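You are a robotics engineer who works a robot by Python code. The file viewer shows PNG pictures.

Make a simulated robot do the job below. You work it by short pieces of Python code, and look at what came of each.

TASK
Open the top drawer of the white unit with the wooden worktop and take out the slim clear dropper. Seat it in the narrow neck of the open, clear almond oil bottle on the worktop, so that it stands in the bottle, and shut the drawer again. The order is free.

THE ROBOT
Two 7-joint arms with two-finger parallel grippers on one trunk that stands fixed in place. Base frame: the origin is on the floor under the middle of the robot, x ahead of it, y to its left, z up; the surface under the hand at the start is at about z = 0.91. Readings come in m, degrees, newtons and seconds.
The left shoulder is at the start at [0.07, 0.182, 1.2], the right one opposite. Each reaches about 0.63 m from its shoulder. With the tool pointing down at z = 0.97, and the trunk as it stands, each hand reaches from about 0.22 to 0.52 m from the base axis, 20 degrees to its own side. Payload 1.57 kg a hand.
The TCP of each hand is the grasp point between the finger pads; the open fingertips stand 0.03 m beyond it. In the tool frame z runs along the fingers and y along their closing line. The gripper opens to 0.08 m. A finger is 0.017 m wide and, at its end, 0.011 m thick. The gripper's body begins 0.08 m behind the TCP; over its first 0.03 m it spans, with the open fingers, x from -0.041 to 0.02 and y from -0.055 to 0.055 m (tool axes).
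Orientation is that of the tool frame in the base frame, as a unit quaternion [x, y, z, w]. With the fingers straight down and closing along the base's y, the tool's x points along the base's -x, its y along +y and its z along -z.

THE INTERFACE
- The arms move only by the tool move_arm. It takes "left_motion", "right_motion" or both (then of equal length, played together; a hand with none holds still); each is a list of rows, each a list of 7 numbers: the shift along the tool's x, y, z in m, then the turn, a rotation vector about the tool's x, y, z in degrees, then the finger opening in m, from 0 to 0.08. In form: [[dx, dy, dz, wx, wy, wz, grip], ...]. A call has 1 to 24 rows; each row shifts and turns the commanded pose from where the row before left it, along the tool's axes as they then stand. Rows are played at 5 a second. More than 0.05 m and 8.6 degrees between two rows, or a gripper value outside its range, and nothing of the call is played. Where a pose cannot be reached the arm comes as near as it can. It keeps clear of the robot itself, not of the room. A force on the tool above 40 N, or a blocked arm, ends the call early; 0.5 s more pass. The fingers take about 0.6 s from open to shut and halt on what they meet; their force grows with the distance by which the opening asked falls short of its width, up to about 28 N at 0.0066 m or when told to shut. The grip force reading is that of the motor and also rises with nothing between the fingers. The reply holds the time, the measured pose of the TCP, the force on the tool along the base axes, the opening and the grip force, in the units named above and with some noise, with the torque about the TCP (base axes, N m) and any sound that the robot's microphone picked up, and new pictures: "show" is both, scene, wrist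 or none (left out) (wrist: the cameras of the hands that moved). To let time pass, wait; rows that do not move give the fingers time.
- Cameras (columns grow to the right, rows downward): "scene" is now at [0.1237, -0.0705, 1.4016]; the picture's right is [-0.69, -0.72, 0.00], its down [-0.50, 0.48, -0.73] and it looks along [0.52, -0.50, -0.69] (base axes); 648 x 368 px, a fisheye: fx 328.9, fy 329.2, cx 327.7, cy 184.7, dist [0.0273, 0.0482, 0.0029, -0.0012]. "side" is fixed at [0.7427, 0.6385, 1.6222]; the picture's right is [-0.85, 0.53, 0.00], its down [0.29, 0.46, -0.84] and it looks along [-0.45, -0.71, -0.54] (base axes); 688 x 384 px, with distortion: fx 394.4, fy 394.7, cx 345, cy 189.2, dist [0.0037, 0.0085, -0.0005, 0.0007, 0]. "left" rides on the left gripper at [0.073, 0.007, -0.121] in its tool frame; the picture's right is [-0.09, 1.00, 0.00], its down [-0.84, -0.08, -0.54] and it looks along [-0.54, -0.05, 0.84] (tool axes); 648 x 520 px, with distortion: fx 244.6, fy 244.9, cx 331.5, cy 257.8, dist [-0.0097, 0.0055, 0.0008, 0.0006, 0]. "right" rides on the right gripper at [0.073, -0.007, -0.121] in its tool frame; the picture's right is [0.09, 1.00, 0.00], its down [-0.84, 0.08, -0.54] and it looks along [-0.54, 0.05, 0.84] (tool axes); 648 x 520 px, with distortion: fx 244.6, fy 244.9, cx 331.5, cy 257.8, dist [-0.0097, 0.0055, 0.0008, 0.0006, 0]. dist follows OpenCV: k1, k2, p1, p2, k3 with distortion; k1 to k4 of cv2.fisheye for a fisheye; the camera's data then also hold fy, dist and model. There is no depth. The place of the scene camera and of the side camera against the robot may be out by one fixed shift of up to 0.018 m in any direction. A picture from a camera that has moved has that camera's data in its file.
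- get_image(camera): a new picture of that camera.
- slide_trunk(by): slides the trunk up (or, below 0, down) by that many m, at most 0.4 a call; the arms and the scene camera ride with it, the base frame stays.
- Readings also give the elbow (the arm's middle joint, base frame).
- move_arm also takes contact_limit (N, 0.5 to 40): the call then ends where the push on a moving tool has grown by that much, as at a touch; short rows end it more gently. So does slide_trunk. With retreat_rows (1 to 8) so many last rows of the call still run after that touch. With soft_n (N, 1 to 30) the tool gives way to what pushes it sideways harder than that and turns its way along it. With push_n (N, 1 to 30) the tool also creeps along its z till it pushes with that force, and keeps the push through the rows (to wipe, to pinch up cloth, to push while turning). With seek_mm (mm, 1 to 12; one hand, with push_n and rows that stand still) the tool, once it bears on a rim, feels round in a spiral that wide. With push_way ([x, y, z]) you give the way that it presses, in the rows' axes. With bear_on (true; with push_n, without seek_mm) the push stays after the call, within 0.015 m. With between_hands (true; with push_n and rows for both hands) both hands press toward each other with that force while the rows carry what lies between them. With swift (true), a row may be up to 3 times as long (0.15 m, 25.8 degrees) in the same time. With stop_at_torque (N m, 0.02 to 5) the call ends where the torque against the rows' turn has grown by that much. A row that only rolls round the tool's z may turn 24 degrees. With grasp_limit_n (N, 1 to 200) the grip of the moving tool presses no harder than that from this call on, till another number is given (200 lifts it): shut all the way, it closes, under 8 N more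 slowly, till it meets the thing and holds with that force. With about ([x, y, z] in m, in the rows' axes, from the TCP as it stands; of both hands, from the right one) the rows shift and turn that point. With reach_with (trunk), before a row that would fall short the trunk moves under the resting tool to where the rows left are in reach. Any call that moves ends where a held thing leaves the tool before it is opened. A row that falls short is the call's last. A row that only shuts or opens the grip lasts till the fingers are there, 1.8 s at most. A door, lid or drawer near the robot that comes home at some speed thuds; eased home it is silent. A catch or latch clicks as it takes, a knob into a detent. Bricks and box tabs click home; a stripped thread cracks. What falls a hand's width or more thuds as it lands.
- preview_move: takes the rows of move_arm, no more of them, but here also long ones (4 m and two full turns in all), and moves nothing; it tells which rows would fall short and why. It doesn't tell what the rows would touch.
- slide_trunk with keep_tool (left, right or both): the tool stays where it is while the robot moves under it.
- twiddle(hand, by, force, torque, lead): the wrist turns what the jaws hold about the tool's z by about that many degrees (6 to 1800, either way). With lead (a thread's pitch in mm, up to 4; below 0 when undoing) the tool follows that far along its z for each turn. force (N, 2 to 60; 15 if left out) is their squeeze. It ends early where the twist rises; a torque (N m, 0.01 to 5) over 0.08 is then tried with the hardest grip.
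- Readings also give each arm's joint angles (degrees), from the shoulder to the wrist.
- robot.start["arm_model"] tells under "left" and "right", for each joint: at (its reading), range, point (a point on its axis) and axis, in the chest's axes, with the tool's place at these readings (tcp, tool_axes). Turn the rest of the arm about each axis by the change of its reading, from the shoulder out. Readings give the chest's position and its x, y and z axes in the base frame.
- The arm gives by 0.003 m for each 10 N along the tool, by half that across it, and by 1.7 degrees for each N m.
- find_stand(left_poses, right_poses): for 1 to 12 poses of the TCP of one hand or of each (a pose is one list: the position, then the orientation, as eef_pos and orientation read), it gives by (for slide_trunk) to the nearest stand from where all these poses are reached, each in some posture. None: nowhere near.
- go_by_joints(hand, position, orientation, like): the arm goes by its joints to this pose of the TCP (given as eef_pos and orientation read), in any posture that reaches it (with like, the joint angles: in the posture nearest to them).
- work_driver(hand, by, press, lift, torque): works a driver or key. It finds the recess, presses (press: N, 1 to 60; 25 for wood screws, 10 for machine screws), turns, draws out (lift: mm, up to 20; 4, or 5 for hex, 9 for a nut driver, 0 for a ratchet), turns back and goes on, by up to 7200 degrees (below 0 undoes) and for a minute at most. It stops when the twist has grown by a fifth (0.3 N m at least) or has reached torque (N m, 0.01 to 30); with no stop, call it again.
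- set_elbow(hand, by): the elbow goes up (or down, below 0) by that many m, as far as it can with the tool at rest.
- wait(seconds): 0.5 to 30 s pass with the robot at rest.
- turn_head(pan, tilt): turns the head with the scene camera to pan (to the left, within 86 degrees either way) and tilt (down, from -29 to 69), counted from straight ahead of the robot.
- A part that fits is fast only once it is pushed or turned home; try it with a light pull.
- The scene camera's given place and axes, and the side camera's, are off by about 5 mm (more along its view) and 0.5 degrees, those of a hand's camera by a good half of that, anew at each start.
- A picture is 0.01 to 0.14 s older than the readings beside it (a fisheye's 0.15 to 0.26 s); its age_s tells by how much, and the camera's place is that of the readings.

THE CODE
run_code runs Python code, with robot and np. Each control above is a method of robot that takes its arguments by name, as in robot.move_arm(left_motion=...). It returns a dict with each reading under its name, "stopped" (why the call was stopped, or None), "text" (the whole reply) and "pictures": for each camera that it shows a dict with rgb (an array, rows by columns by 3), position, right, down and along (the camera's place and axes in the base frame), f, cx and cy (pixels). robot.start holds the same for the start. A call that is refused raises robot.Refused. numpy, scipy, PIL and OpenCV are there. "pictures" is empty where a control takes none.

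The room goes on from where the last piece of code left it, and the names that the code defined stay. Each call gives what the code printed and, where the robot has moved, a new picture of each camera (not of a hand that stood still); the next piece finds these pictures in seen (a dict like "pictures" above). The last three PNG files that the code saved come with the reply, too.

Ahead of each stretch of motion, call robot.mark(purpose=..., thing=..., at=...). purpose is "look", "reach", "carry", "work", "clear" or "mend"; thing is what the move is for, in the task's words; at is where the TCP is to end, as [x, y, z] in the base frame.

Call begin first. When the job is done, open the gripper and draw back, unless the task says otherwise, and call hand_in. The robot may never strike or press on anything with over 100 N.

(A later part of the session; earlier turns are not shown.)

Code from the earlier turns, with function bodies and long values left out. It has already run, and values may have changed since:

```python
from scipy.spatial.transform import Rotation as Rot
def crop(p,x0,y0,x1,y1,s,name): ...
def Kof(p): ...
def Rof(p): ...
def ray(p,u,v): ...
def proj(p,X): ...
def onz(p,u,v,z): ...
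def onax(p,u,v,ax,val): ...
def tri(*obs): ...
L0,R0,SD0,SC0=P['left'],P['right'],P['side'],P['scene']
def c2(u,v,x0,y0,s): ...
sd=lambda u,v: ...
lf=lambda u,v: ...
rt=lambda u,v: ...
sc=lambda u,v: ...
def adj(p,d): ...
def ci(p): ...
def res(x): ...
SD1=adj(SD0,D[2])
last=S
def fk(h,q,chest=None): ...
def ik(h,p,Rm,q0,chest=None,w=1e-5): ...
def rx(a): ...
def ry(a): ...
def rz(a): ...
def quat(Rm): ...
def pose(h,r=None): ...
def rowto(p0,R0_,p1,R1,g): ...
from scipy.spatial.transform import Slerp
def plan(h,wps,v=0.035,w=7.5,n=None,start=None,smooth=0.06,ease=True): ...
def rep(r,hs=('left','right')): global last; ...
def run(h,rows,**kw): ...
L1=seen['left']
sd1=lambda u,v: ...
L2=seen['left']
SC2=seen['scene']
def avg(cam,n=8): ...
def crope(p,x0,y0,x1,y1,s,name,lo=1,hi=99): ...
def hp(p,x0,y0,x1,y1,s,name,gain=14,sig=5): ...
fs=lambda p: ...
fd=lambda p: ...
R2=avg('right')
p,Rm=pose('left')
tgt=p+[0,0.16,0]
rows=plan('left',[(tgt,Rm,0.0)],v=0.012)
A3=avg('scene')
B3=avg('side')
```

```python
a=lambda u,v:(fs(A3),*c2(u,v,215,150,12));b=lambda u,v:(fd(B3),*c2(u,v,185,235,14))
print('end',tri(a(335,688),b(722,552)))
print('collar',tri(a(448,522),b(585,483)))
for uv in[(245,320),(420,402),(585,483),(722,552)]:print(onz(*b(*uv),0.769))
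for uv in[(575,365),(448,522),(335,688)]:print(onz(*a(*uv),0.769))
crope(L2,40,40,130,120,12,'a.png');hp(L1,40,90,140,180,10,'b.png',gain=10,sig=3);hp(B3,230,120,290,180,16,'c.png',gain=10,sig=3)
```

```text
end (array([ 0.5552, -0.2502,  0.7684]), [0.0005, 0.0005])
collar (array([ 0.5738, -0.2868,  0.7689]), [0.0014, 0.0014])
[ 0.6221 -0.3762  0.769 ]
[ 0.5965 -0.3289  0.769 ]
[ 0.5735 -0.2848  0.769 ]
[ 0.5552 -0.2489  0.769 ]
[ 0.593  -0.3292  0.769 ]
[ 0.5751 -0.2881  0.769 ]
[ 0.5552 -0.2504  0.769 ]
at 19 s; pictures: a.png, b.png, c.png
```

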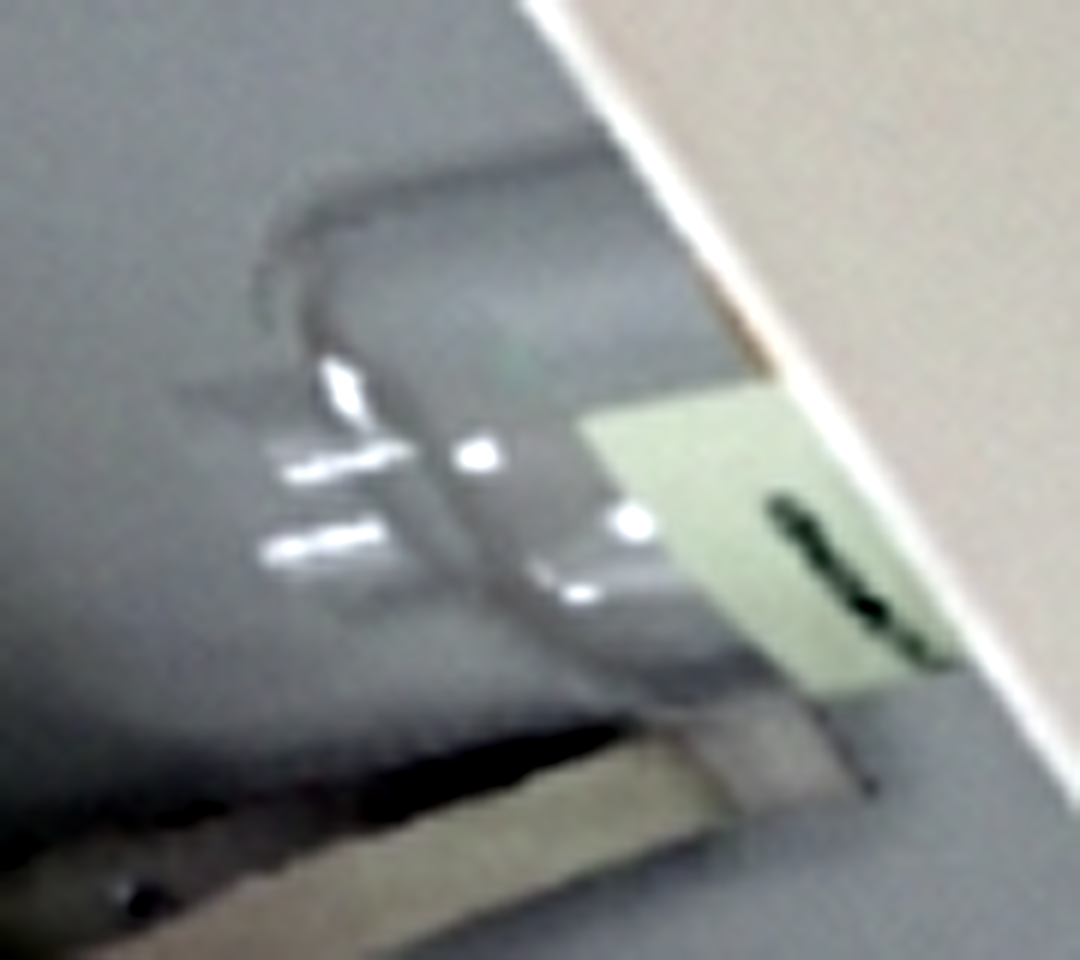

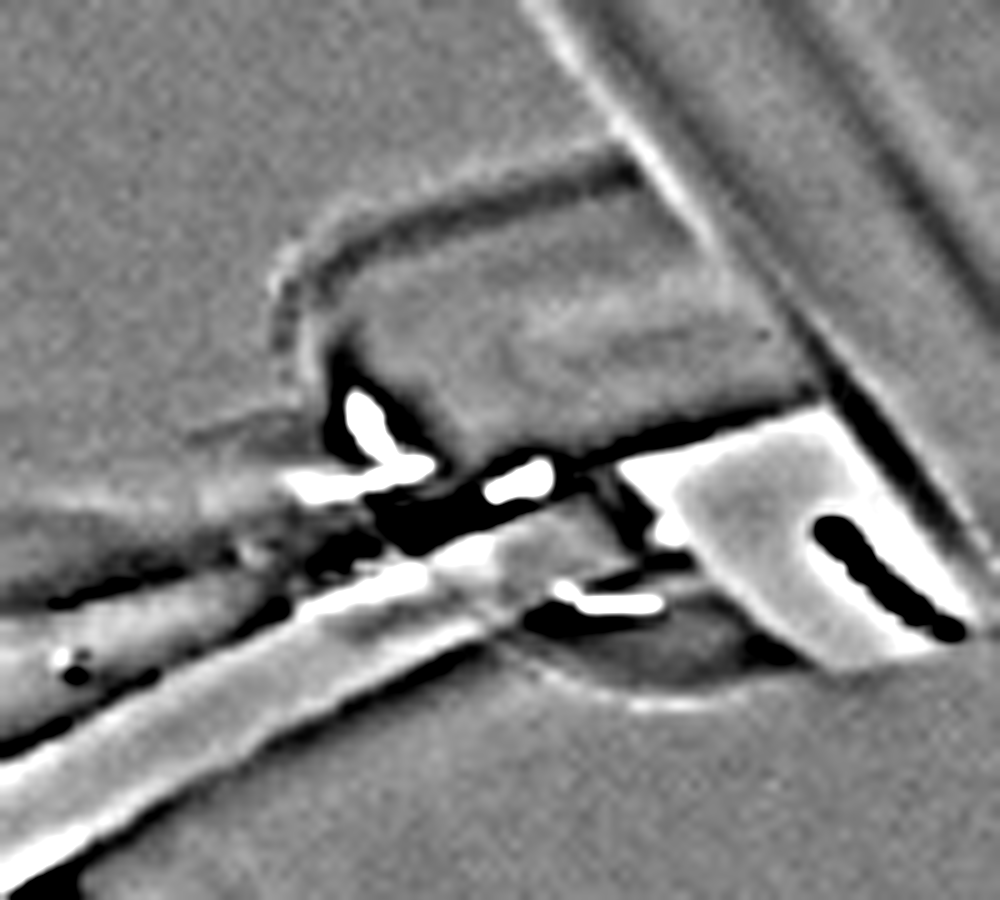

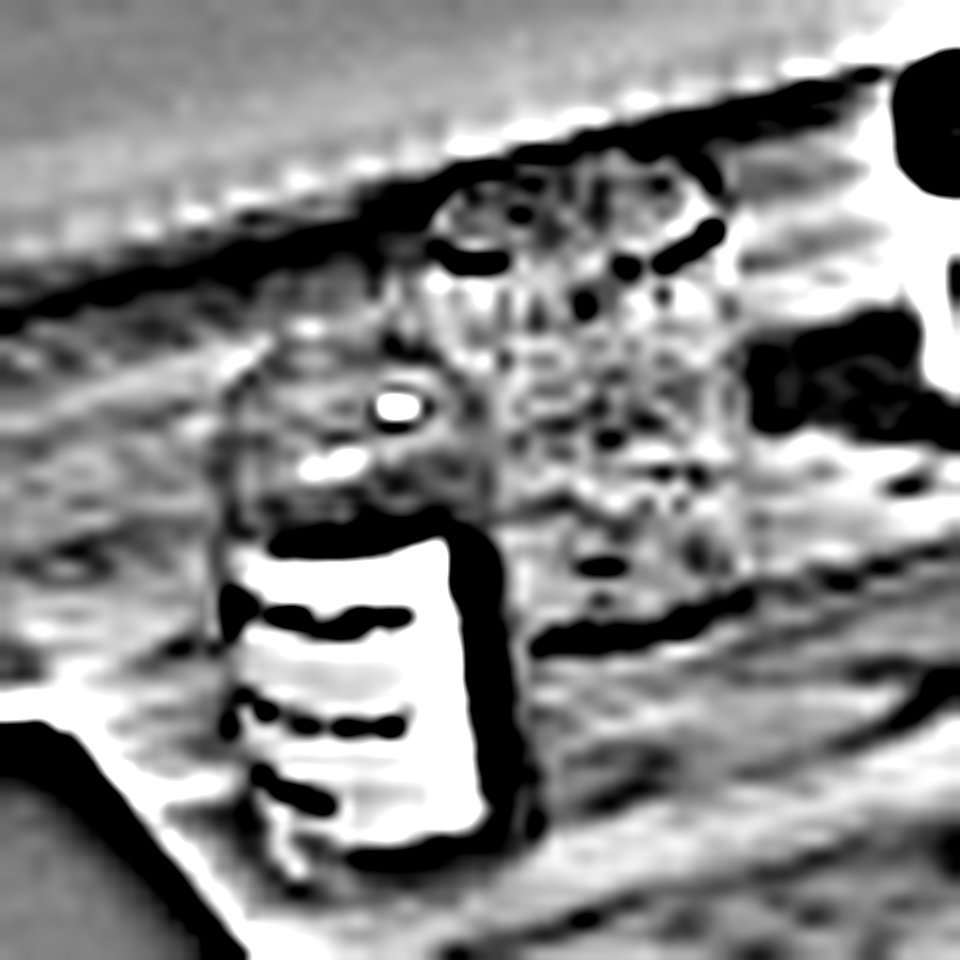

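```python
q=np.array(last['right_joint angles']);print(q)
for q4 in(2,10,20,30,40,50):
    qq=q.copy();qq[3]=q4;J=fk('right',qq)[2];print(q4,np.linalg.norm(J[5]-J[1]))
def Rgrasp(d,e,rho):
    d=np.array(d)/np.linalg.norm(d);up=np.array([0,0,1.]);n=np.cross(d,up)
    u=np.cos(np.radians(rho))*up+np.sin(np.radians(rho))*n;e=np.radians(e)
    z=np.cos(e)*d-np.sin(e)*u;x=np.sin(e)*d+np.cos(e)*u;return np.stack([x,np.cross(z,x),z],1)
dd=np.array([0.46,-0.888,0]);bulb=np.array([0.562,-0.263,0.769])
for ch in(1.06,1.02,0.99):
  for e,rho in[(35,0),(35,5),(35,8),(40,0),(40,5),(40,10)]:
    Rg=Rgrasp(dd,e,rho);p=bulb-0.026*Rg[:,2]+[0,0,0.003]
    qq,er=ik('right',p,Rg,np.array([80,0,20,30,0,30,0.]),ch);J=fk('right',qq,ch)[2]
    print(ch,e,rho,qq.round(0),round(er,4),J[3],round(np.linalg.norm(p-0.21*Rg[:,2]-J[1]),4))
crop(B3,370,130,530,290,7,'a.png');crop(SD0,370,90,530,250,7,'b.png')
```

```text
[135.    2.4  56.2  92.9  39.8 109.5  61.3]
2 0.42082540185893313
10 0.4224112251956186
20 0.42150410995722126
30 0.41739417480285307
40 0.4101128499635091
50 0.3997158357316451
1.06 35 0 [ 64. -15.  40.  12.  78.  62.  92.] 0.0134 [ 0.2703 -0.1386  0.983 ] 0.4411
1.06 35 5 [ 64. -15.  44.  12.  73.  60.  97.] 0.0059 [ 0.2698 -0.1392  0.9813] 0.4306
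1.06 35 8 [ 65. -16.  52.  12.  65.  58. 100.] 0.0015 [ 0.2693 -0.1393  0.9799] 0.4245
1.06 40 0 [ 67. -14.  48.  12.  77.  62.  87.] 0.0119 [ 0.2741 -0.1437  0.9907] 0.4389
1.06 40 5 [ 68. -15.  55.  12.  70.  59.  91.] 0.0033 [ 0.2738 -0.1446  0.9892] 0.4271
1.06 40 10 [ 62. -23.  60.  33.  71.  51.  84.] 0.0 [ 0.2592 -0.1143  0.973 ] 0.4158
1.02 35 0 [ 70. -16.  45.  12.  75.  67.  88.] 0.0046 [ 0.276  -0.1359  0.9619] 0.4289
1.02 35 5 [ 66. -23.  53.  29.  70.  60.  84.] 0.0 [ 0.2642 -0.113   0.9459] 0.418
1.02 35 8 [ 59. -23.  37.  38.  87.  61.  80.] 0.0 [ 0.2549 -0.1088  0.9281] 0.4117
1.02 40 0 [ 73. -15.  52.  12.  75.  66.  83.] 0.0041 [ 0.2793 -0.1416  0.9702] 0.4282
1.02 40 5 [ 67. -23.  54.  32.  77.  60.  76.] 0.0 [ 0.2663 -0.1133  0.9513] 0.416
1.02 40 10 [ 57. -23.  34.  46.  98.  62.  71.] 0.0 [ 0.2527 -0.1081  0.9243] 0.4042
0.99 35 0 [ 75. -20.  69.  18.  54.  66.  83.] 0.0 [ 0.2763 -0.1251  0.9439] 0.422
0.99 35 5 [ 62. -23.  33.  39.  91.  67.  73.] 0.0 [ 0.2601 -0.1078  0.9103] 0.4109
0.99 35 8 [ 58. -23.  28.  46.  97.  67.  72.] 0.0 [ 0.2537 -0.1061  0.898 ] 0.4045
0.99 40 0 [ 79. -18.  73.  15.  56.  67.  80.] 0.0001 [ 0.2809 -0.1354  0.9541] 0.4225
0.99 40 5 [ 65. -23.  39.  40.  93.  67.  68.] 0.0 [ 0.2643 -0.1094  0.9196] 0.41
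0.99 40 10 [ 58. -23.  29.  51. 104.  68.  65.] 0.0 [ 0.2541 -0.1065  0.8983] 0.398
at 19 s; pictures: a.png, b.png
```

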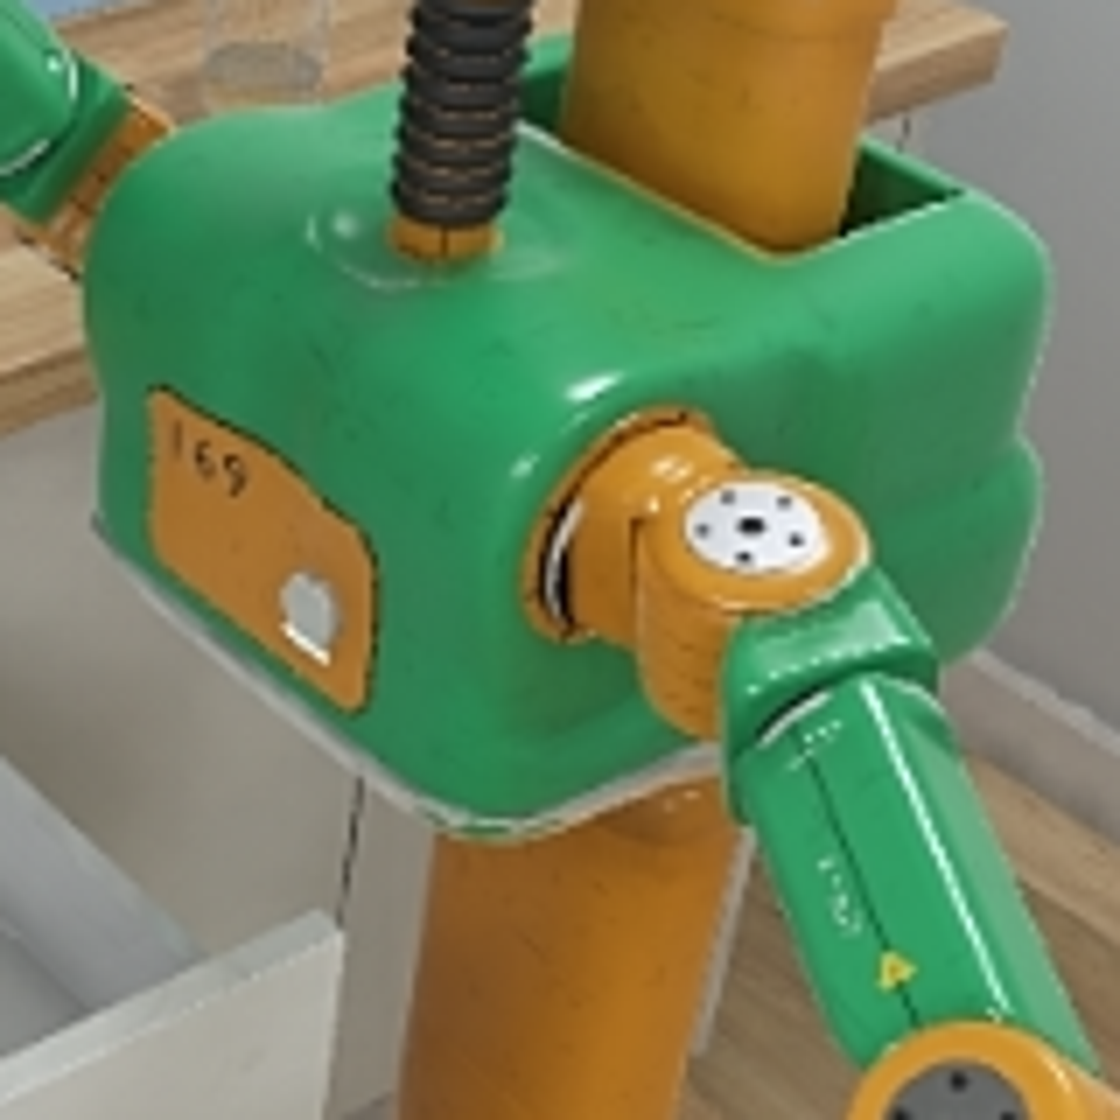

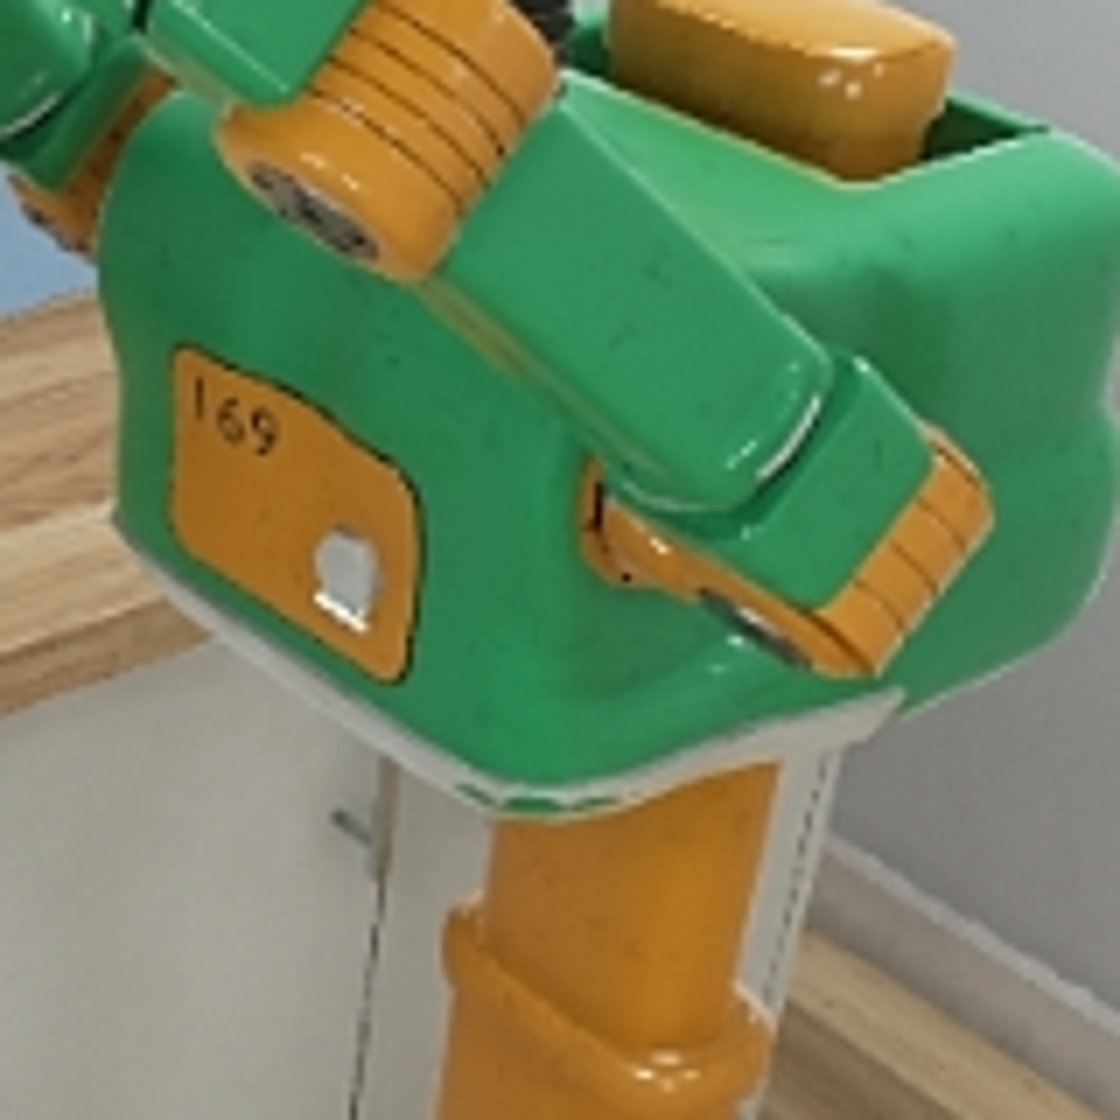

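```python
B3c=fd(B3);SDs=dict(SD1);SDs['position']=SD1['position']-[0,0,0.1408]
for u1,u0 in[((465,822),(500,800)),((305,640),(342,612)),((155,390),(180,350)),((93,520),(113,520)),((355,710),(395,683))]:
    print(tri((B3c,*c2(*u1,370,130,7)),(SDs,*c2(*u0,370,90,7))))
print(onax(B3c,*c2(300,738,370,130,7),0,0.135),onax(B3c,*c2(330,918,370,130,7),2,0.865))
p,Rm=pose('right')
for dz in(0.04,0.07):
  for e,rho in[(38,0),(38,4),(38,7)]:
    Rg=Rgrasp(dd,e,rho);g=bulb-0.026*Rg[:,2]+[0,0,0.003+dz]
    pre=g+np.array([-0.03,0.04,0.06])
    mid=np.array([0.42,-0.25,1.06]);Rmid=Slerp([0,1],Rot.from_matrix([Rm,Rg]))(0.8).as_matrix()
    rows=plan('right',[(mid,Rmid,0.04),(pre,Rg,0.03),(g,Rg,0.03)],n=24)
    print(dz,e,rho,robot.preview_move(right_motion=rows)['text'])
```

```text
(array([0.0969, 0.0923, 0.9156]), [0.0025, 0.0025])
(array([0.1158, 0.0178, 0.9626]), [0.0002, 0.0002])
(array([ 0.1256, -0.0728,  1.0334]), [0.0001, 0.0001])
(array([ 0.1038, -0.1336,  0.9261]), [0.0005, 0.0005])
(array([0.1151, 0.0482, 0.948 ]), [0.0001, 0.0001])
[0.135  0.0407 0.9375] [0.1343 0.0683 0.865 ]
0.04 38 0 right hand would fall short: row 8, 9, 10, 11 (row 8: joint 2, 6 at its end (1 is at the shoulder); short by 0.014 m and 4.0 degrees; the last pose is in reach with the trunk moved by -0.05 m; with reach_with the robot looks for a place from which the rows are in reach)
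0.04 38 4 right hand would fall short: row 8, 9, 10, 11, 13 (row 8: joint 2, 6 at its end (1 is at the shoulder); short by 0.015 m and 4.0 degrees; another posture of the arm reaches the last pose; with reach_with the robot looks for a place from which the rows are in reach)
0.04 38 7 right hand would fall short: row 8, 9, 10, 11, 13 (row 8: joint 2, 6 at its end (1 is at the shoulder); short by 0.016 m and 5.0 degrees; another posture of the arm reaches the last pose; with reach_with the robot looks for a place from which the rows are in reach)
0.07 38 0 right hand would fall short: row 8, 9, 10, 11, 12 (row 8: joint 2, 6 at its end (1 is at the shoulder); short by 0.009 m and 3.0 degrees; another posture of the arm reaches the last pose; with reach_with the robot looks for a place from which the rows are in reach)
0.07 38 4 right hand would fall short: row 8, 9, 10, 11, 12 (row 8: joint 2, 6 at its end (1 is at the shoulder); short by 0.01 m and 3.0 degrees; another posture of the arm reaches the last pose; with reach_with the robot looks for a place from which the rows are in reach)
0.07 38 7 right hand would fall short: row 8, 9, 10, 11, 12 (row 8: joint 2, 6 at its end (1 is at the shoulder); short by 0.01 m and 3.0 degrees; another posture of the arm reaches the last pose; with reach_with the robot looks for a place from which the rows are in reach)
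at 19 s; pictures: scene, side
```

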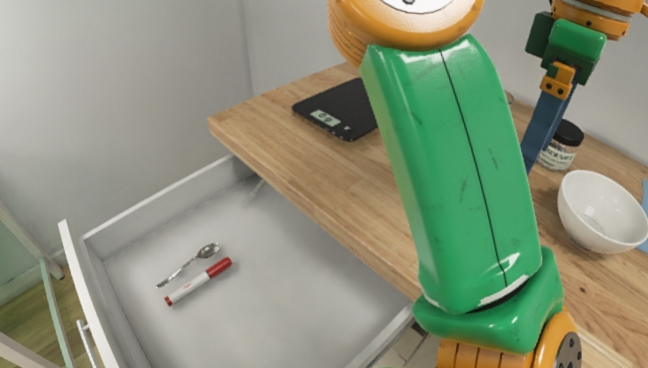

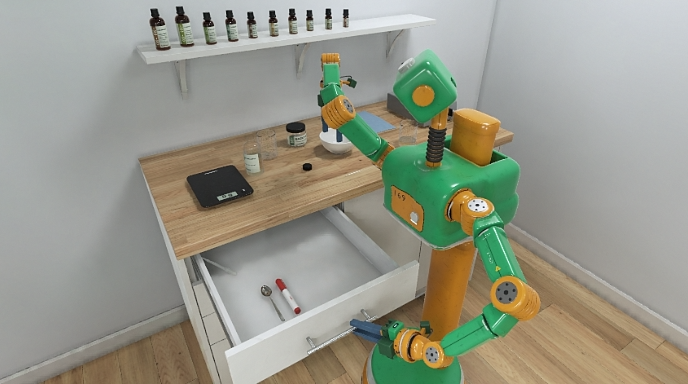

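```python
def handpts(g):
    P_=[]
    for z in(0.03,0.0,-0.04,-0.08):
        for sx in(-1,1):
            for sy in(-1,1): P_.append([sx*0.0085,sy*(g/2+0.011+(0.03-z)*0.08),z])
    for z in(-0.08,-0.11,-0.14):
        for x in(-0.041,0,0.025):
            for y in(-0.055,0,0.055): P_.append([x,y,z])
    for x in(0.06,0.1):
        for y in(-0.03,0.03):
            for z in(-0.105,-0.155): P_.append([x,y,z])
    for z in(-0.17,-0.21,-0.25):
        for a_ in range(8): P_.append([0.04*np.cos(a_*np.pi/4),0.04*np.sin(a_*np.pi/4),z])
    return np.array(P_)
BOX={'top':([-0.9,-0.9,0.868],[0.70,-0.276,0.91]),'scale':([0.41,-0.64,0.9],[0.59,-0.40,0.932]),'bottle':([0.33,-0.592,0.9],[0.394,-0.528,1.06]),'glass':([0.225,-0.70,0.9],[0.305,-0.615,1.03]),
 'floor':([0.16,-0.4,0.7],[0.65,0.07,0.762]),'wallfar':([0.632,-0.4,0.7],[0.65,0.07,0.84]),'things':([0.45,-0.165,0.7],[0.525,-0.02,0.784]),'bowl':([-0.05,-0.61,0.9],[0.13,-0.43,0.99])}
def clear(path,g=0.04):
    X=np.concatenate([p+handpts(g)@R_.T for p,R_ in path])
    return {k:round(float(np.linalg.norm(np.maximum(0,np.maximum(np.array(a)-X,X-np.array(b))),axis=1).min()),3) for k,(a,b) in BOX.items()}
def mix(Ra,Rb,s): return Slerp([0,1],Rot.from_matrix([Ra,Rb]))(s).as_matrix()
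p,Rm=pose('right');Rg=Rgrasp(dd,38,5);g=bulb-0.026*Rg[:,2]+[0,0,0.003]
pre=g+np.array([-0.02,0.022,0.04]);dz=np.array([0,0,0.07]);print(g,pre)
for mid,s in[([0.40,-0.32,1.01],0.7),([0.42,-0.30,1.0],0.7),([0.44,-0.29,1.0],0.75),([0.44,-0.28,0.99],0.8)]:
    rows=plan('right',[(mid,mix(Rm,Rg,s),0.04),(pre+dz,Rg,0.03)]);c=clear(plan.path)
    print(len(rows),c,robot.preview_move(right_motion=rows+[rowto(pre,Rg,g,Rg,0.03)])['text'])
print(clear([(g,Rg)],0.03))
```

```text
[ 0.5513 -0.2454  0.7879] [ 0.5313 -0.2234  0.8279]
19 {'top': 0.0, 'scale': 0.082, 'bottle': 0.147, 'glass': 0.215, 'floor': 0.108, 'wallfar': 0.072, 'things': 0.118, 'bowl': 0.077} every row is in reach
18 {'top': 0.0, 'scale': 0.089, 'bottle': 0.155, 'glass': 0.218, 'floor': 0.108, 'wallfar': 0.072, 'things': 0.118, 'bowl': 0.077} every row is in reach
18 {'top': 0.001, 'scale': 0.095, 'bottle': 0.157, 'glass': 0.218, 'floor': 0.108, 'wallfar': 0.072, 'things': 0.118, 'bowl': 0.077} every row is in reach
19 {'top': 0.0, 'scale': 0.097, 'bottle': 0.161, 'glass': 0.219, 'floor': 0.108, 'wallfar': 0.072, 'things': 0.118, 'bowl': 0.077} right hand would fall short: row 10 (row 10: joint 2, 6 at its end (1 is at the shoulder); short by 0.013 m and 4.0 degrees; another posture of the arm reaches the last pose; with reach_with the robot looks for a place from which the rows are in reach)
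{'top': 0.035, 'scale': 0.154, 'bottle': 0.303, 'glass': 0.419, 'floor': 0.0, 'wallfar': 0.043, 'things': 0.021, 'bowl': 0.4}
at 19 s; pictures: scene, side
```

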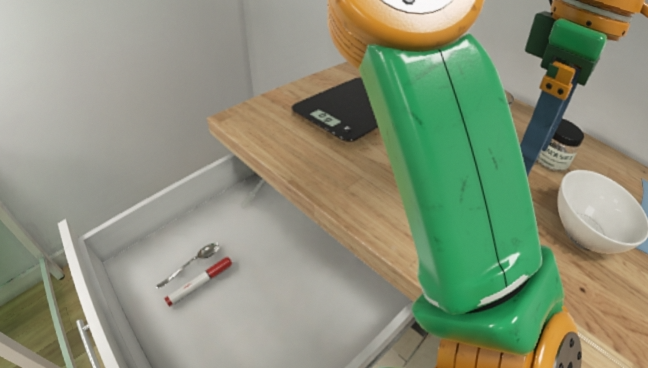

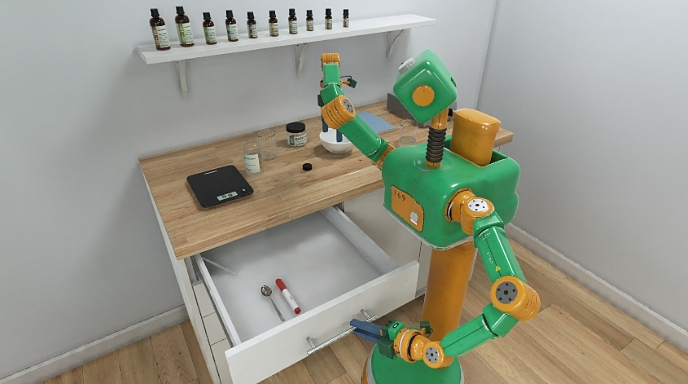

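```python
pre=g+np.array([-0.025,0.035,0.045])
for m1,s1,m2,s2 in[([0.40,-0.33,1.02],0.65,[0.505,-0.235,0.975],0.93),([0.40,-0.32,1.02],0.65,[0.51,-0.225,0.965],0.95),([0.42,-0.31,1.02],0.68,[0.51,-0.225,0.965],0.92)]:
    rows=plan('right',[(m1,mix(Rm,Rg,s1),0.045),(m2,mix(Rm,Rg,s2),0.03),(pre+dz,Rg,0.03)]);c=clear(plan.path)
    print(len(rows),c,robot.preview_move(right_motion=rows+[rowto(pre,Rg,g,Rg,0.03)])['text'])
    q=np.array(last['right_joint angles'])
    for i,(pp,RR) in enumerate(plan.path):
        q,e=ik('right',pp,RR,q)
        if i%3==0: print('   ',q.round(0),round(e,3),fk('right',q)[2][3])
```

```text
19 {'top': 0.02, 'scale': 0.088, 'bottle': 0.141, 'glass': 0.213, 'floor': 0.113, 'wallfar': 0.079, 'things': 0.114, 'bowl': 0.077} every row is in reach
    [133.   0.  58.  94.  42. 109.  61.] 0.0 [ 0.2214 -0.2014  1.2166]
    [121. -15.  63.  99.  50. 103.  58.] 0.0 [ 0.2485 -0.1445  1.1802]
    [103. -23.  55.  98.  65. 104.  51.] 0.0 [ 0.269  -0.1135  1.1181]
    [ 84. -23.  40.  91.  84. 107.  48.] 0.0 [ 0.276  -0.1098  1.0571]
    [ 72. -23.  24.  82.  99. 105.  50.] 0.0 [ 0.2693 -0.1052  1.0146]
    [ 63. -23.  11.  69. 111.  98.  54.] 0.0 [ 0.2595 -0.1006  0.988 ]
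    [ 57. -23.   7.  58. 114.  88.  63.] 0.0 [ 0.2502 -0.0997  0.9678]
19 {'top': 0.022, 'scale': 0.093, 'bottle': 0.147, 'glass': 0.215, 'floor': 0.113, 'wallfar': 0.079, 'things': 0.114, 'bowl': 0.077} every row is in reach
    [133.   0.  58.  94.  41. 109.  61.] 0.0 [ 0.2214 -0.201   1.2166]
    [121. -16.  63. 100.  49. 103.  58.] 0.0 [ 0.2482 -0.1419  1.1797]
    [101. -23.  52.  99.  66. 106.  51.] 0.0 [ 0.2704 -0.1129  1.1121]
    [ 83. -23.  36.  92.  85. 109.  49.] 0.0 [ 0.2755 -0.1089  1.0522]
    [ 70. -23.  22.  83. 100. 107.  51.] 0.0 [ 0.2681 -0.1044  1.0108]
    [ 63. -23.  10.  69. 111.  99.  55.] 0.0 [ 0.2587 -0.1002  0.9864]
    [ 57. -23.   7.  58. 114.  88.  63.] 0.0 [ 0.2503 -0.1001  0.9677]
19 {'top': 0.022, 'scale': 0.098, 'bottle': 0.15, 'glass': 0.217, 'floor': 0.113, 'wallfar': 0.079, 'things': 0.114, 'bowl': 0.078} every row is in reach
    [133.   0.  57.  94.  41. 109.  61.] 0.0 [ 0.2214 -0.2011  1.2166]
    [121. -16.  63.  99.  49. 104.  58.] 0.0 [ 0.248  -0.1424  1.1802]
    [102. -23.  52.  98.  65. 107.  53.] 0.0 [ 0.2695 -0.113   1.1155]
    [ 85. -23.  37.  90.  84. 111.  51.] 0.0 [ 0.2757 -0.1091  1.0586]
    [ 74. -23.  25.  79.  98. 107.  53.] 0.0 [ 0.271  -0.1055  1.0227]
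    [ 65. -23.  12.  66. 111.  99.  59.] 0.0 [ 0.2618 -0.1008  0.9944]
    [ 57. -23.   7.  58. 114.  88.  63.] 0.0 [ 0.2502 -0.0999  0.9678]
at 19 s; pictures: scene, side
```

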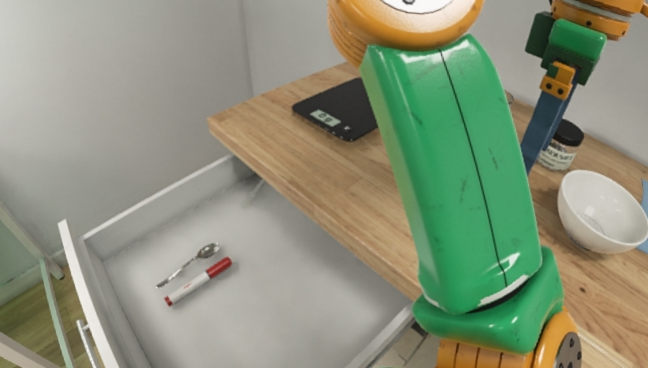

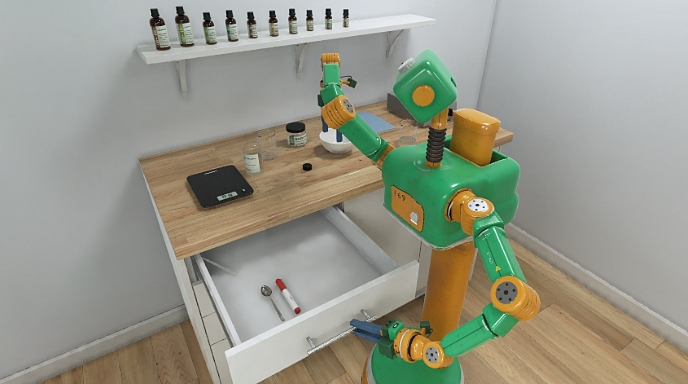

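```python
rows=plan('right',[([0.40,-0.32,1.025],mix(Rm,Rg,0.65),0.045),([0.51,-0.222,0.97],mix(Rm,Rg,0.95),0.03),(pre+dz,Rg,0.03)])
pv=robot.preview_move(right_motion=rows)['text'];print(pv,clear(plan.path))
if 'every row' in pv:
    robot.mark(purpose='reach',thing='slim clear dropper',at=g.tolist())
    r=run('right',rows)
    R4=avg('right');A4=avg('scene',12)
```

```text
every row is in reach {'top': 0.024, 'scale': 0.097, 'bottle': 0.147, 'glass': 0.215, 'floor': 0.113, 'wallfar': 0.079, 'things': 0.114, 'bowl': 0.078}
t: 24.1
right_eef_pos: [0.5302, -0.2093, 0.9052]
right_orientation: [0.757, -0.481, 0.396, 0.194]
right_wrist_force: [0.5, 0.4, 0.0]
right_wrist_torque: [0.01, 0.0, 0.01]
right_finger_gap: 0.0307
right_gripper_force: 0.0
right_joint angles: [56.8, -16.1, -6.3, 58.4, 126.4, 94.2, 65.9]
right_elbow: [0.258, -0.1193, 0.9642]
right joints allow a turn about the tool's z of: [80.0, -250.0]
trunk travel left (down, up): [-0.697, 0.243]
chest position: [0.0027, -0.0011, 1.0596]
head pan, tilt: [-43.8, 43.2]
at 24 s; pictures: scene, right, side
```

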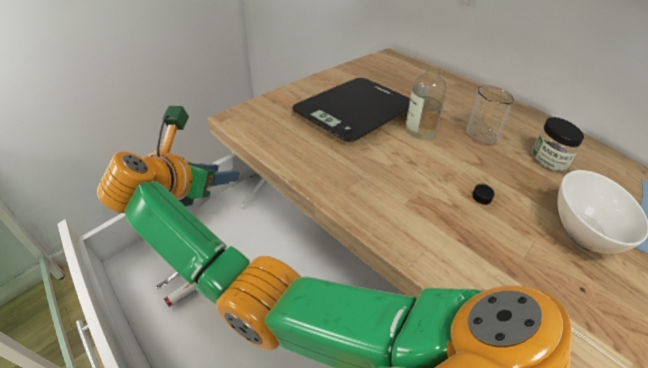

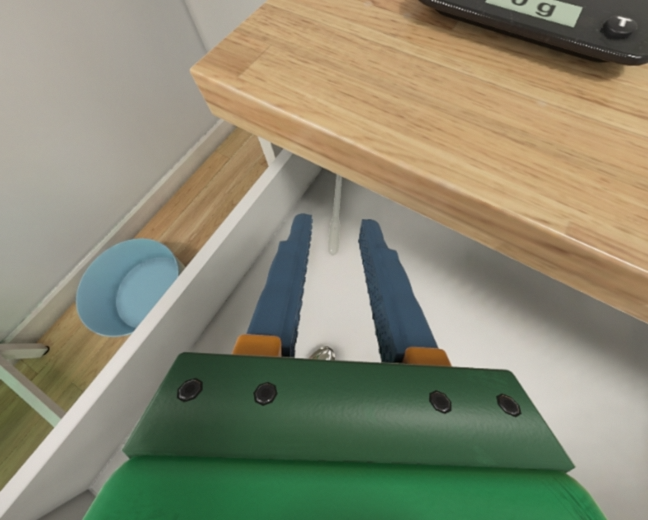

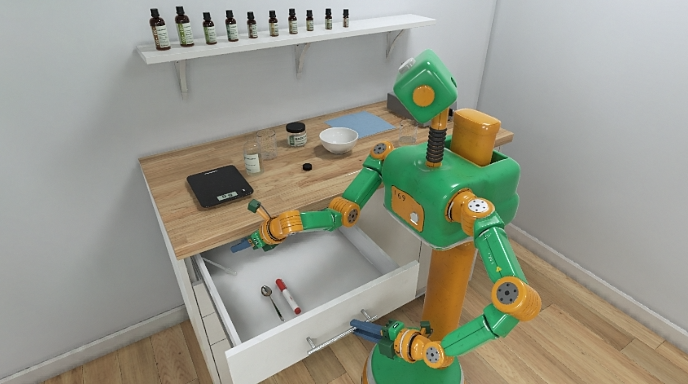

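```python
rep(robot.slide_trunk(by=-0.068,keep_tool='left'))
R5=avg('right');A5=avg('scene',12)
crope(R4,295,160,385,270,9,'a.png');crope(R5,285,130,395,280,8,'b.png')
crope(A5,390,35,470,130,11,'c.png')
```

```text
t: 25.6
left_eef_pos: [0.3645, 0.1352, 0.8025]
left_orientation: [-0.093, 0.816, -0.554, 0.139]
left_wrist_force: [0.4, 0.1, 6.3]
left_wrist_torque: [-0.1, 0.16, 0.06]
left_finger_gap: 0.0117
left_gripper_force: 28.1
left_joint angles: [105.1, 71.6, -144.4, 105.2, -164.6, -36.1, -48.3]
left_elbow: [0.1549, 0.3859, 1.0075]
left hand out of reach, approached as far as the arm can: row 1
right_eef_pos: [0.5282, -0.2079, 0.8477]
right_orientation: [0.757, -0.482, 0.397, 0.195]
right_wrist_force: [0.3, -0.1, -0.2]
right_wrist_torque: [-0.04, -0.01, 0.0]
right_finger_gap: 0.0307
right_gripper_force: 0.0
right_joint angles: [56.9, -16.2, -6.3, 58.1, 126.4, 94.2, 66.1]
right_elbow: [0.2604, -0.1188, 0.9079]
trunk travel left (down, up): [-0.639, 0.301]
chest position: [0.0024, 0.0002, 1.0018]
head pan, tilt: [-43.8, 43.2]
at 26 s; pictures: scene, right, side, a.png, b.png, c.png
```

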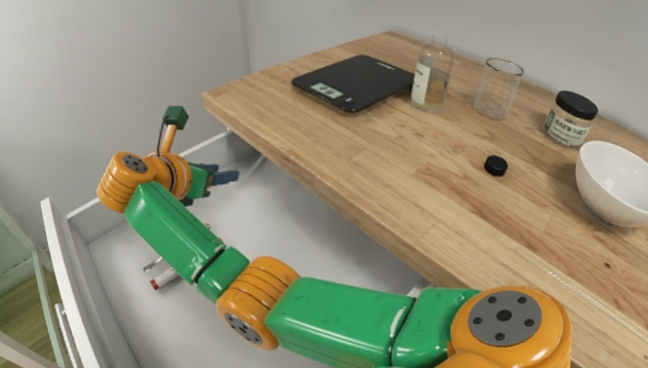

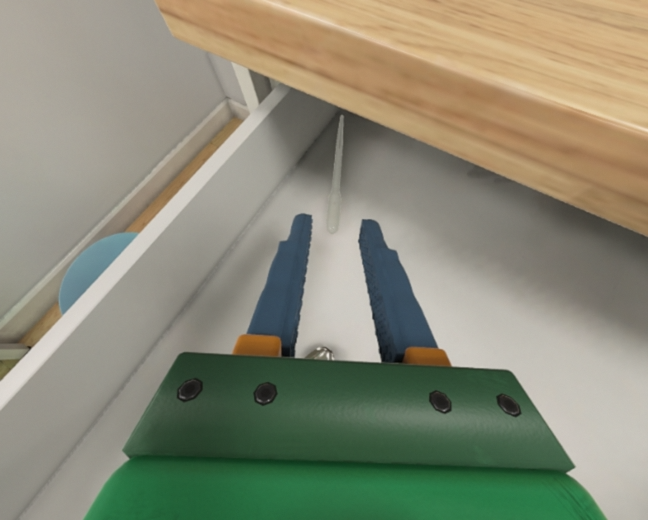

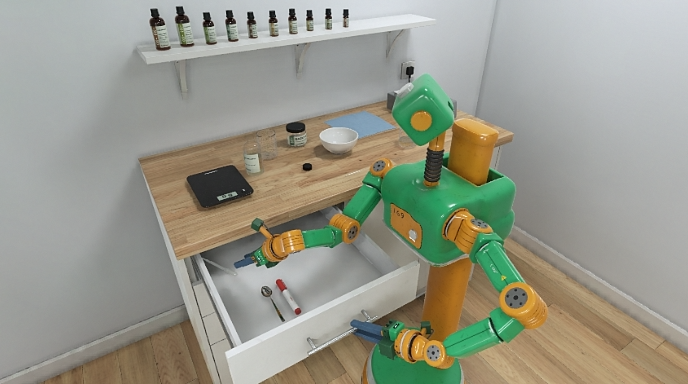

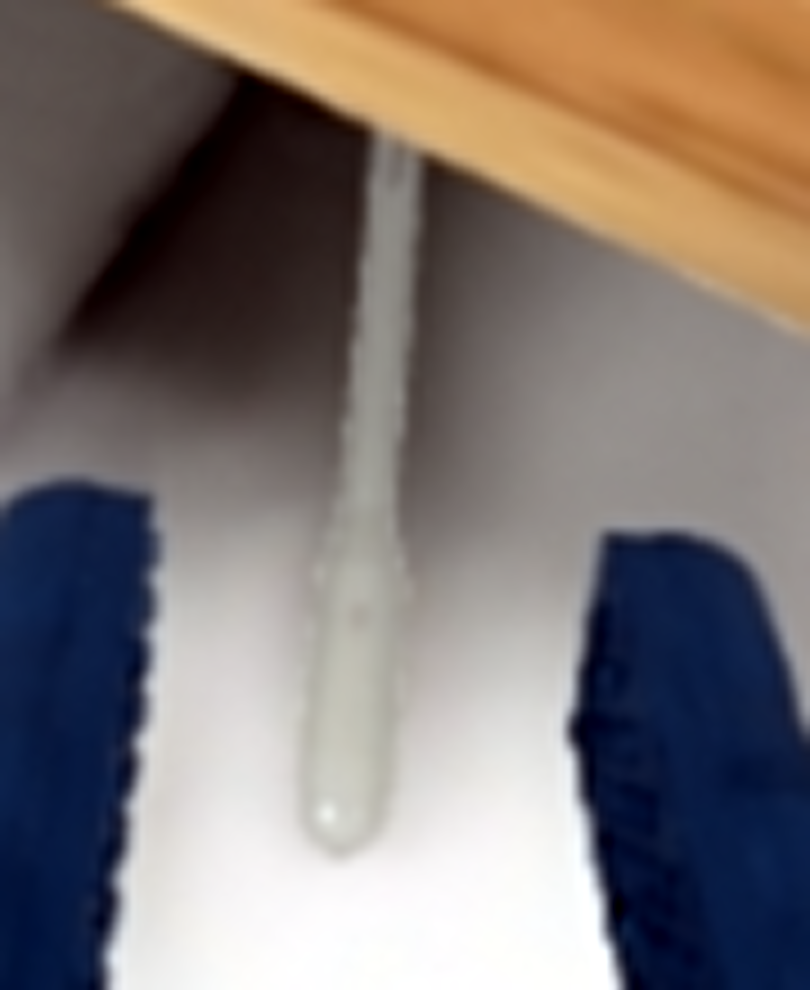

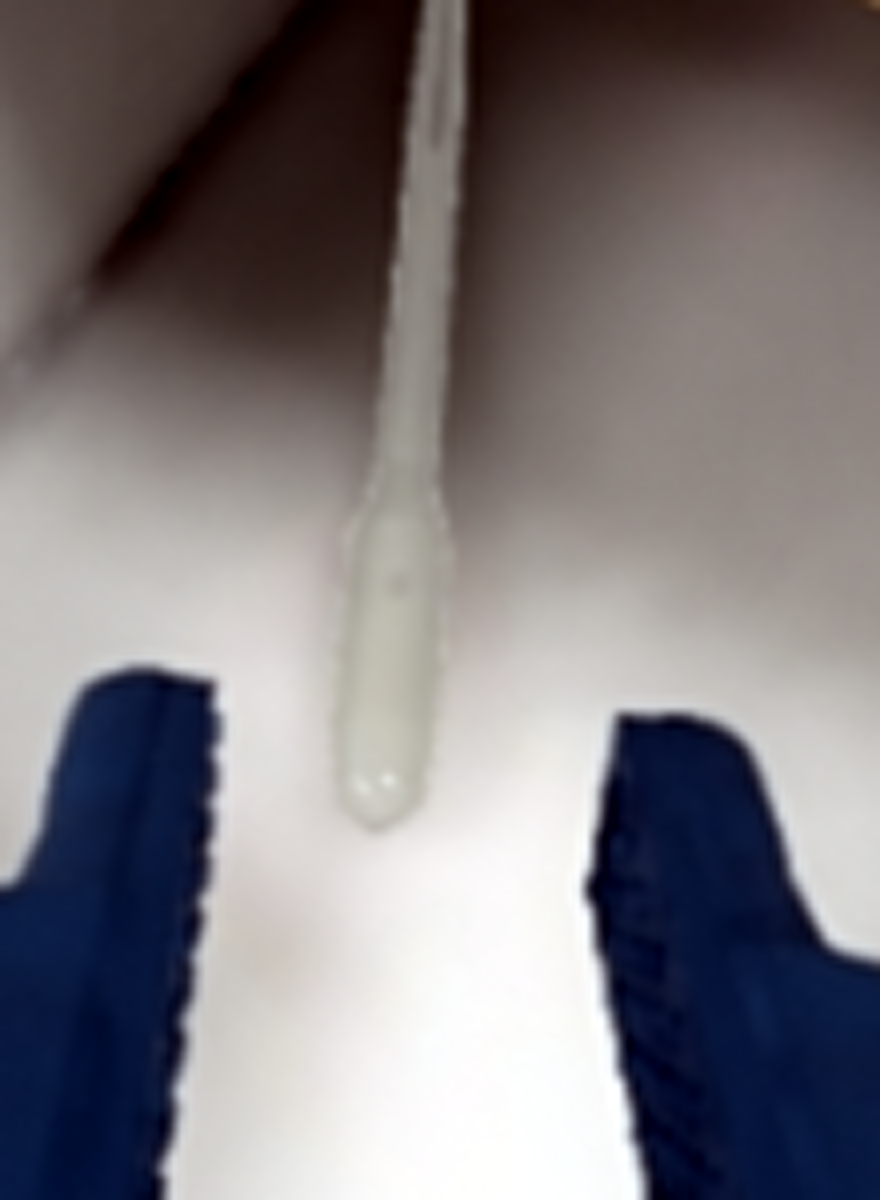

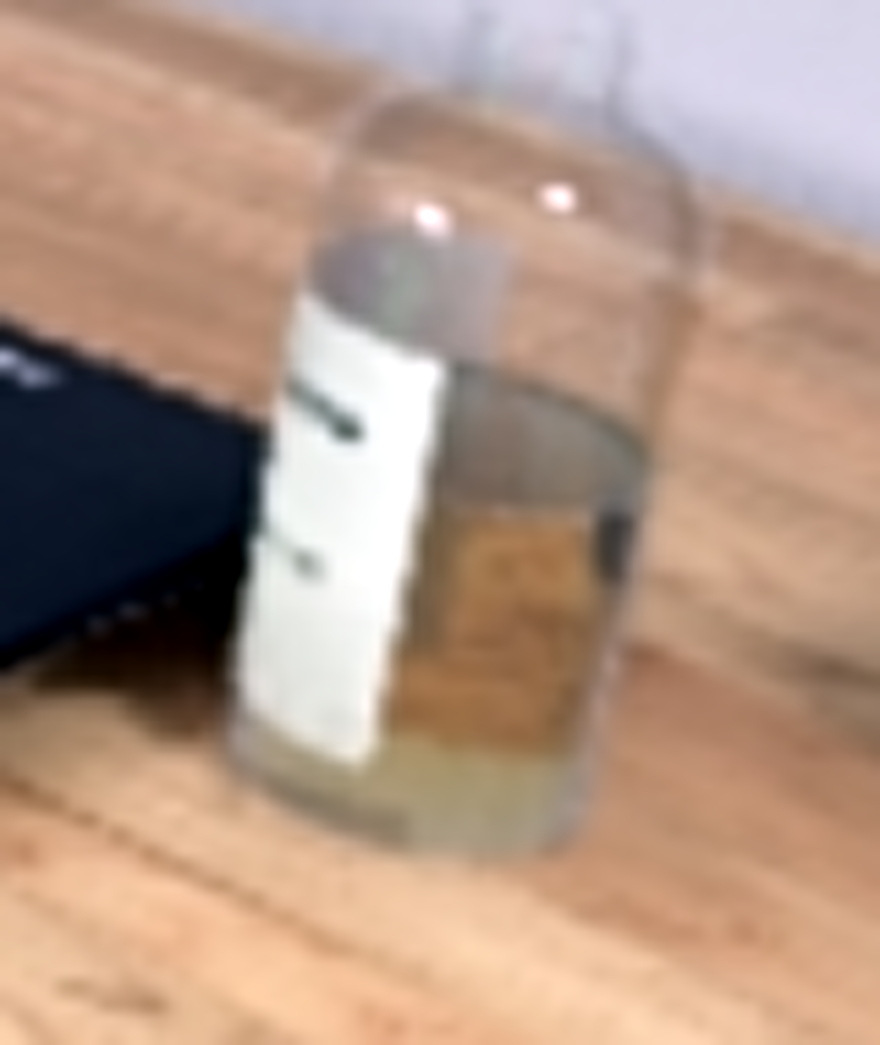

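```python
B5=fd(avg('side'))
r4=lambda u,v:(R4,*c2(u,v,295,160,9));r5=lambda u,v:(R5,*c2(u,v,285,130,8))
print('end',tri(r4(338,856),r5(377,829)),tri(r4(338,856),b(725,553)),tri(r4(338,856),b(725,553),a(335,692)))
print('collar',tri(r4(365,560),r5(402,520)),tri(r4(365,560),b(585,483)))
for z in(0.765,0.769):
    e0=onz(*r5(377,829),z);e1=onz(*r5(402,520),z);e2=onz(R5,342.3,114.5,z-0.004);print(e0,e1,e2,np.linalg.norm(e2-e0),(e2-e0)/np.linalg.norm(e2-e0))
    print(' bulb dia',np.linalg.norm(onz(*r5(335,680),z)-onz(*r5(445,688),z)),' stem',np.linalg.norm(onz(*r5(380,400),z)-onz(*r5(446,405),z)))
p,Rm=pose('right')
for sx in(1,-1):
    print([ (proj(R5,p+Rm@[sx*0.0085,sy*0.01535,0.03])[0]-[285,130]+.5)*8-.5 for sy in(-1,1)])
print('worktop corner',tri((R4,190.5,69),sd1(178,603)), onz(R4,190.5,69,0.908))
crope(R5,320,100,365,150,16,'a.png');hp(A5,400,20,470,80,14,'b.png',gain=12,sig=3);hp(B5,185,235,265,295,14,'c.png',gain=6,sig=3)
for rho in(2,3,5):
    Rg=Rgrasp(dd,38,rho);g=bulb-0.026*Rg[:,2]+[0,0,0.001]
    print(rho,robot.preview_move(right_motion=plan('right',[(g,Rg,0.024)],v=0.015))['text'])
```

```text
end (array([ 0.5594, -0.2568,  0.7482]), [0.0007, 0.0007]) (array([ 0.5547, -0.2512,  0.7666]), [0.0005, 0.0005]) (array([ 0.5548, -0.2503,  0.7679]), [0.0007, 0.0007, 0.0004])
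collar (array([ 0.5792, -0.2972,  0.7508]), [0.001, 0.001]) (array([ 0.5735, -0.2904,  0.765 ]), [0.0012, 0.0012])
[ 0.5558 -0.2497  0.765 ] [ 0.5751 -0.2885  0.765 ] [ 0.6255 -0.3916  0.761 ] 0.1581576091799949 [ 0.4407 -0.8973 -0.0253]
 bulb dia 0.013588764920504976  stem 0.00863527464136865
[ 0.5548 -0.2481  0.769 ] [ 0.5738 -0.2861  0.769 ] [ 0.6232 -0.3874  0.765 ] 0.15527355860174732 [ 0.4407 -0.8973 -0.0258]
 bulb dia 0.013333096718802112  stem 0.008472804751596738
[array([213.9676, 672.6116]), array([587.3972, 704.75  ])]
[array([204.5789, 857.0767]), array([558.0322, 885.8771])]
worktop corner (array([ 0.6969, -0.2799,  0.9089]), [0.0029, 0.0029]) [ 0.7022 -0.2846  0.908 ]
2 every row is in reach
3 every row is in reach
5 every row is in reach
at 26 s; pictures: scene, side, a.png, b.png, c.png
```

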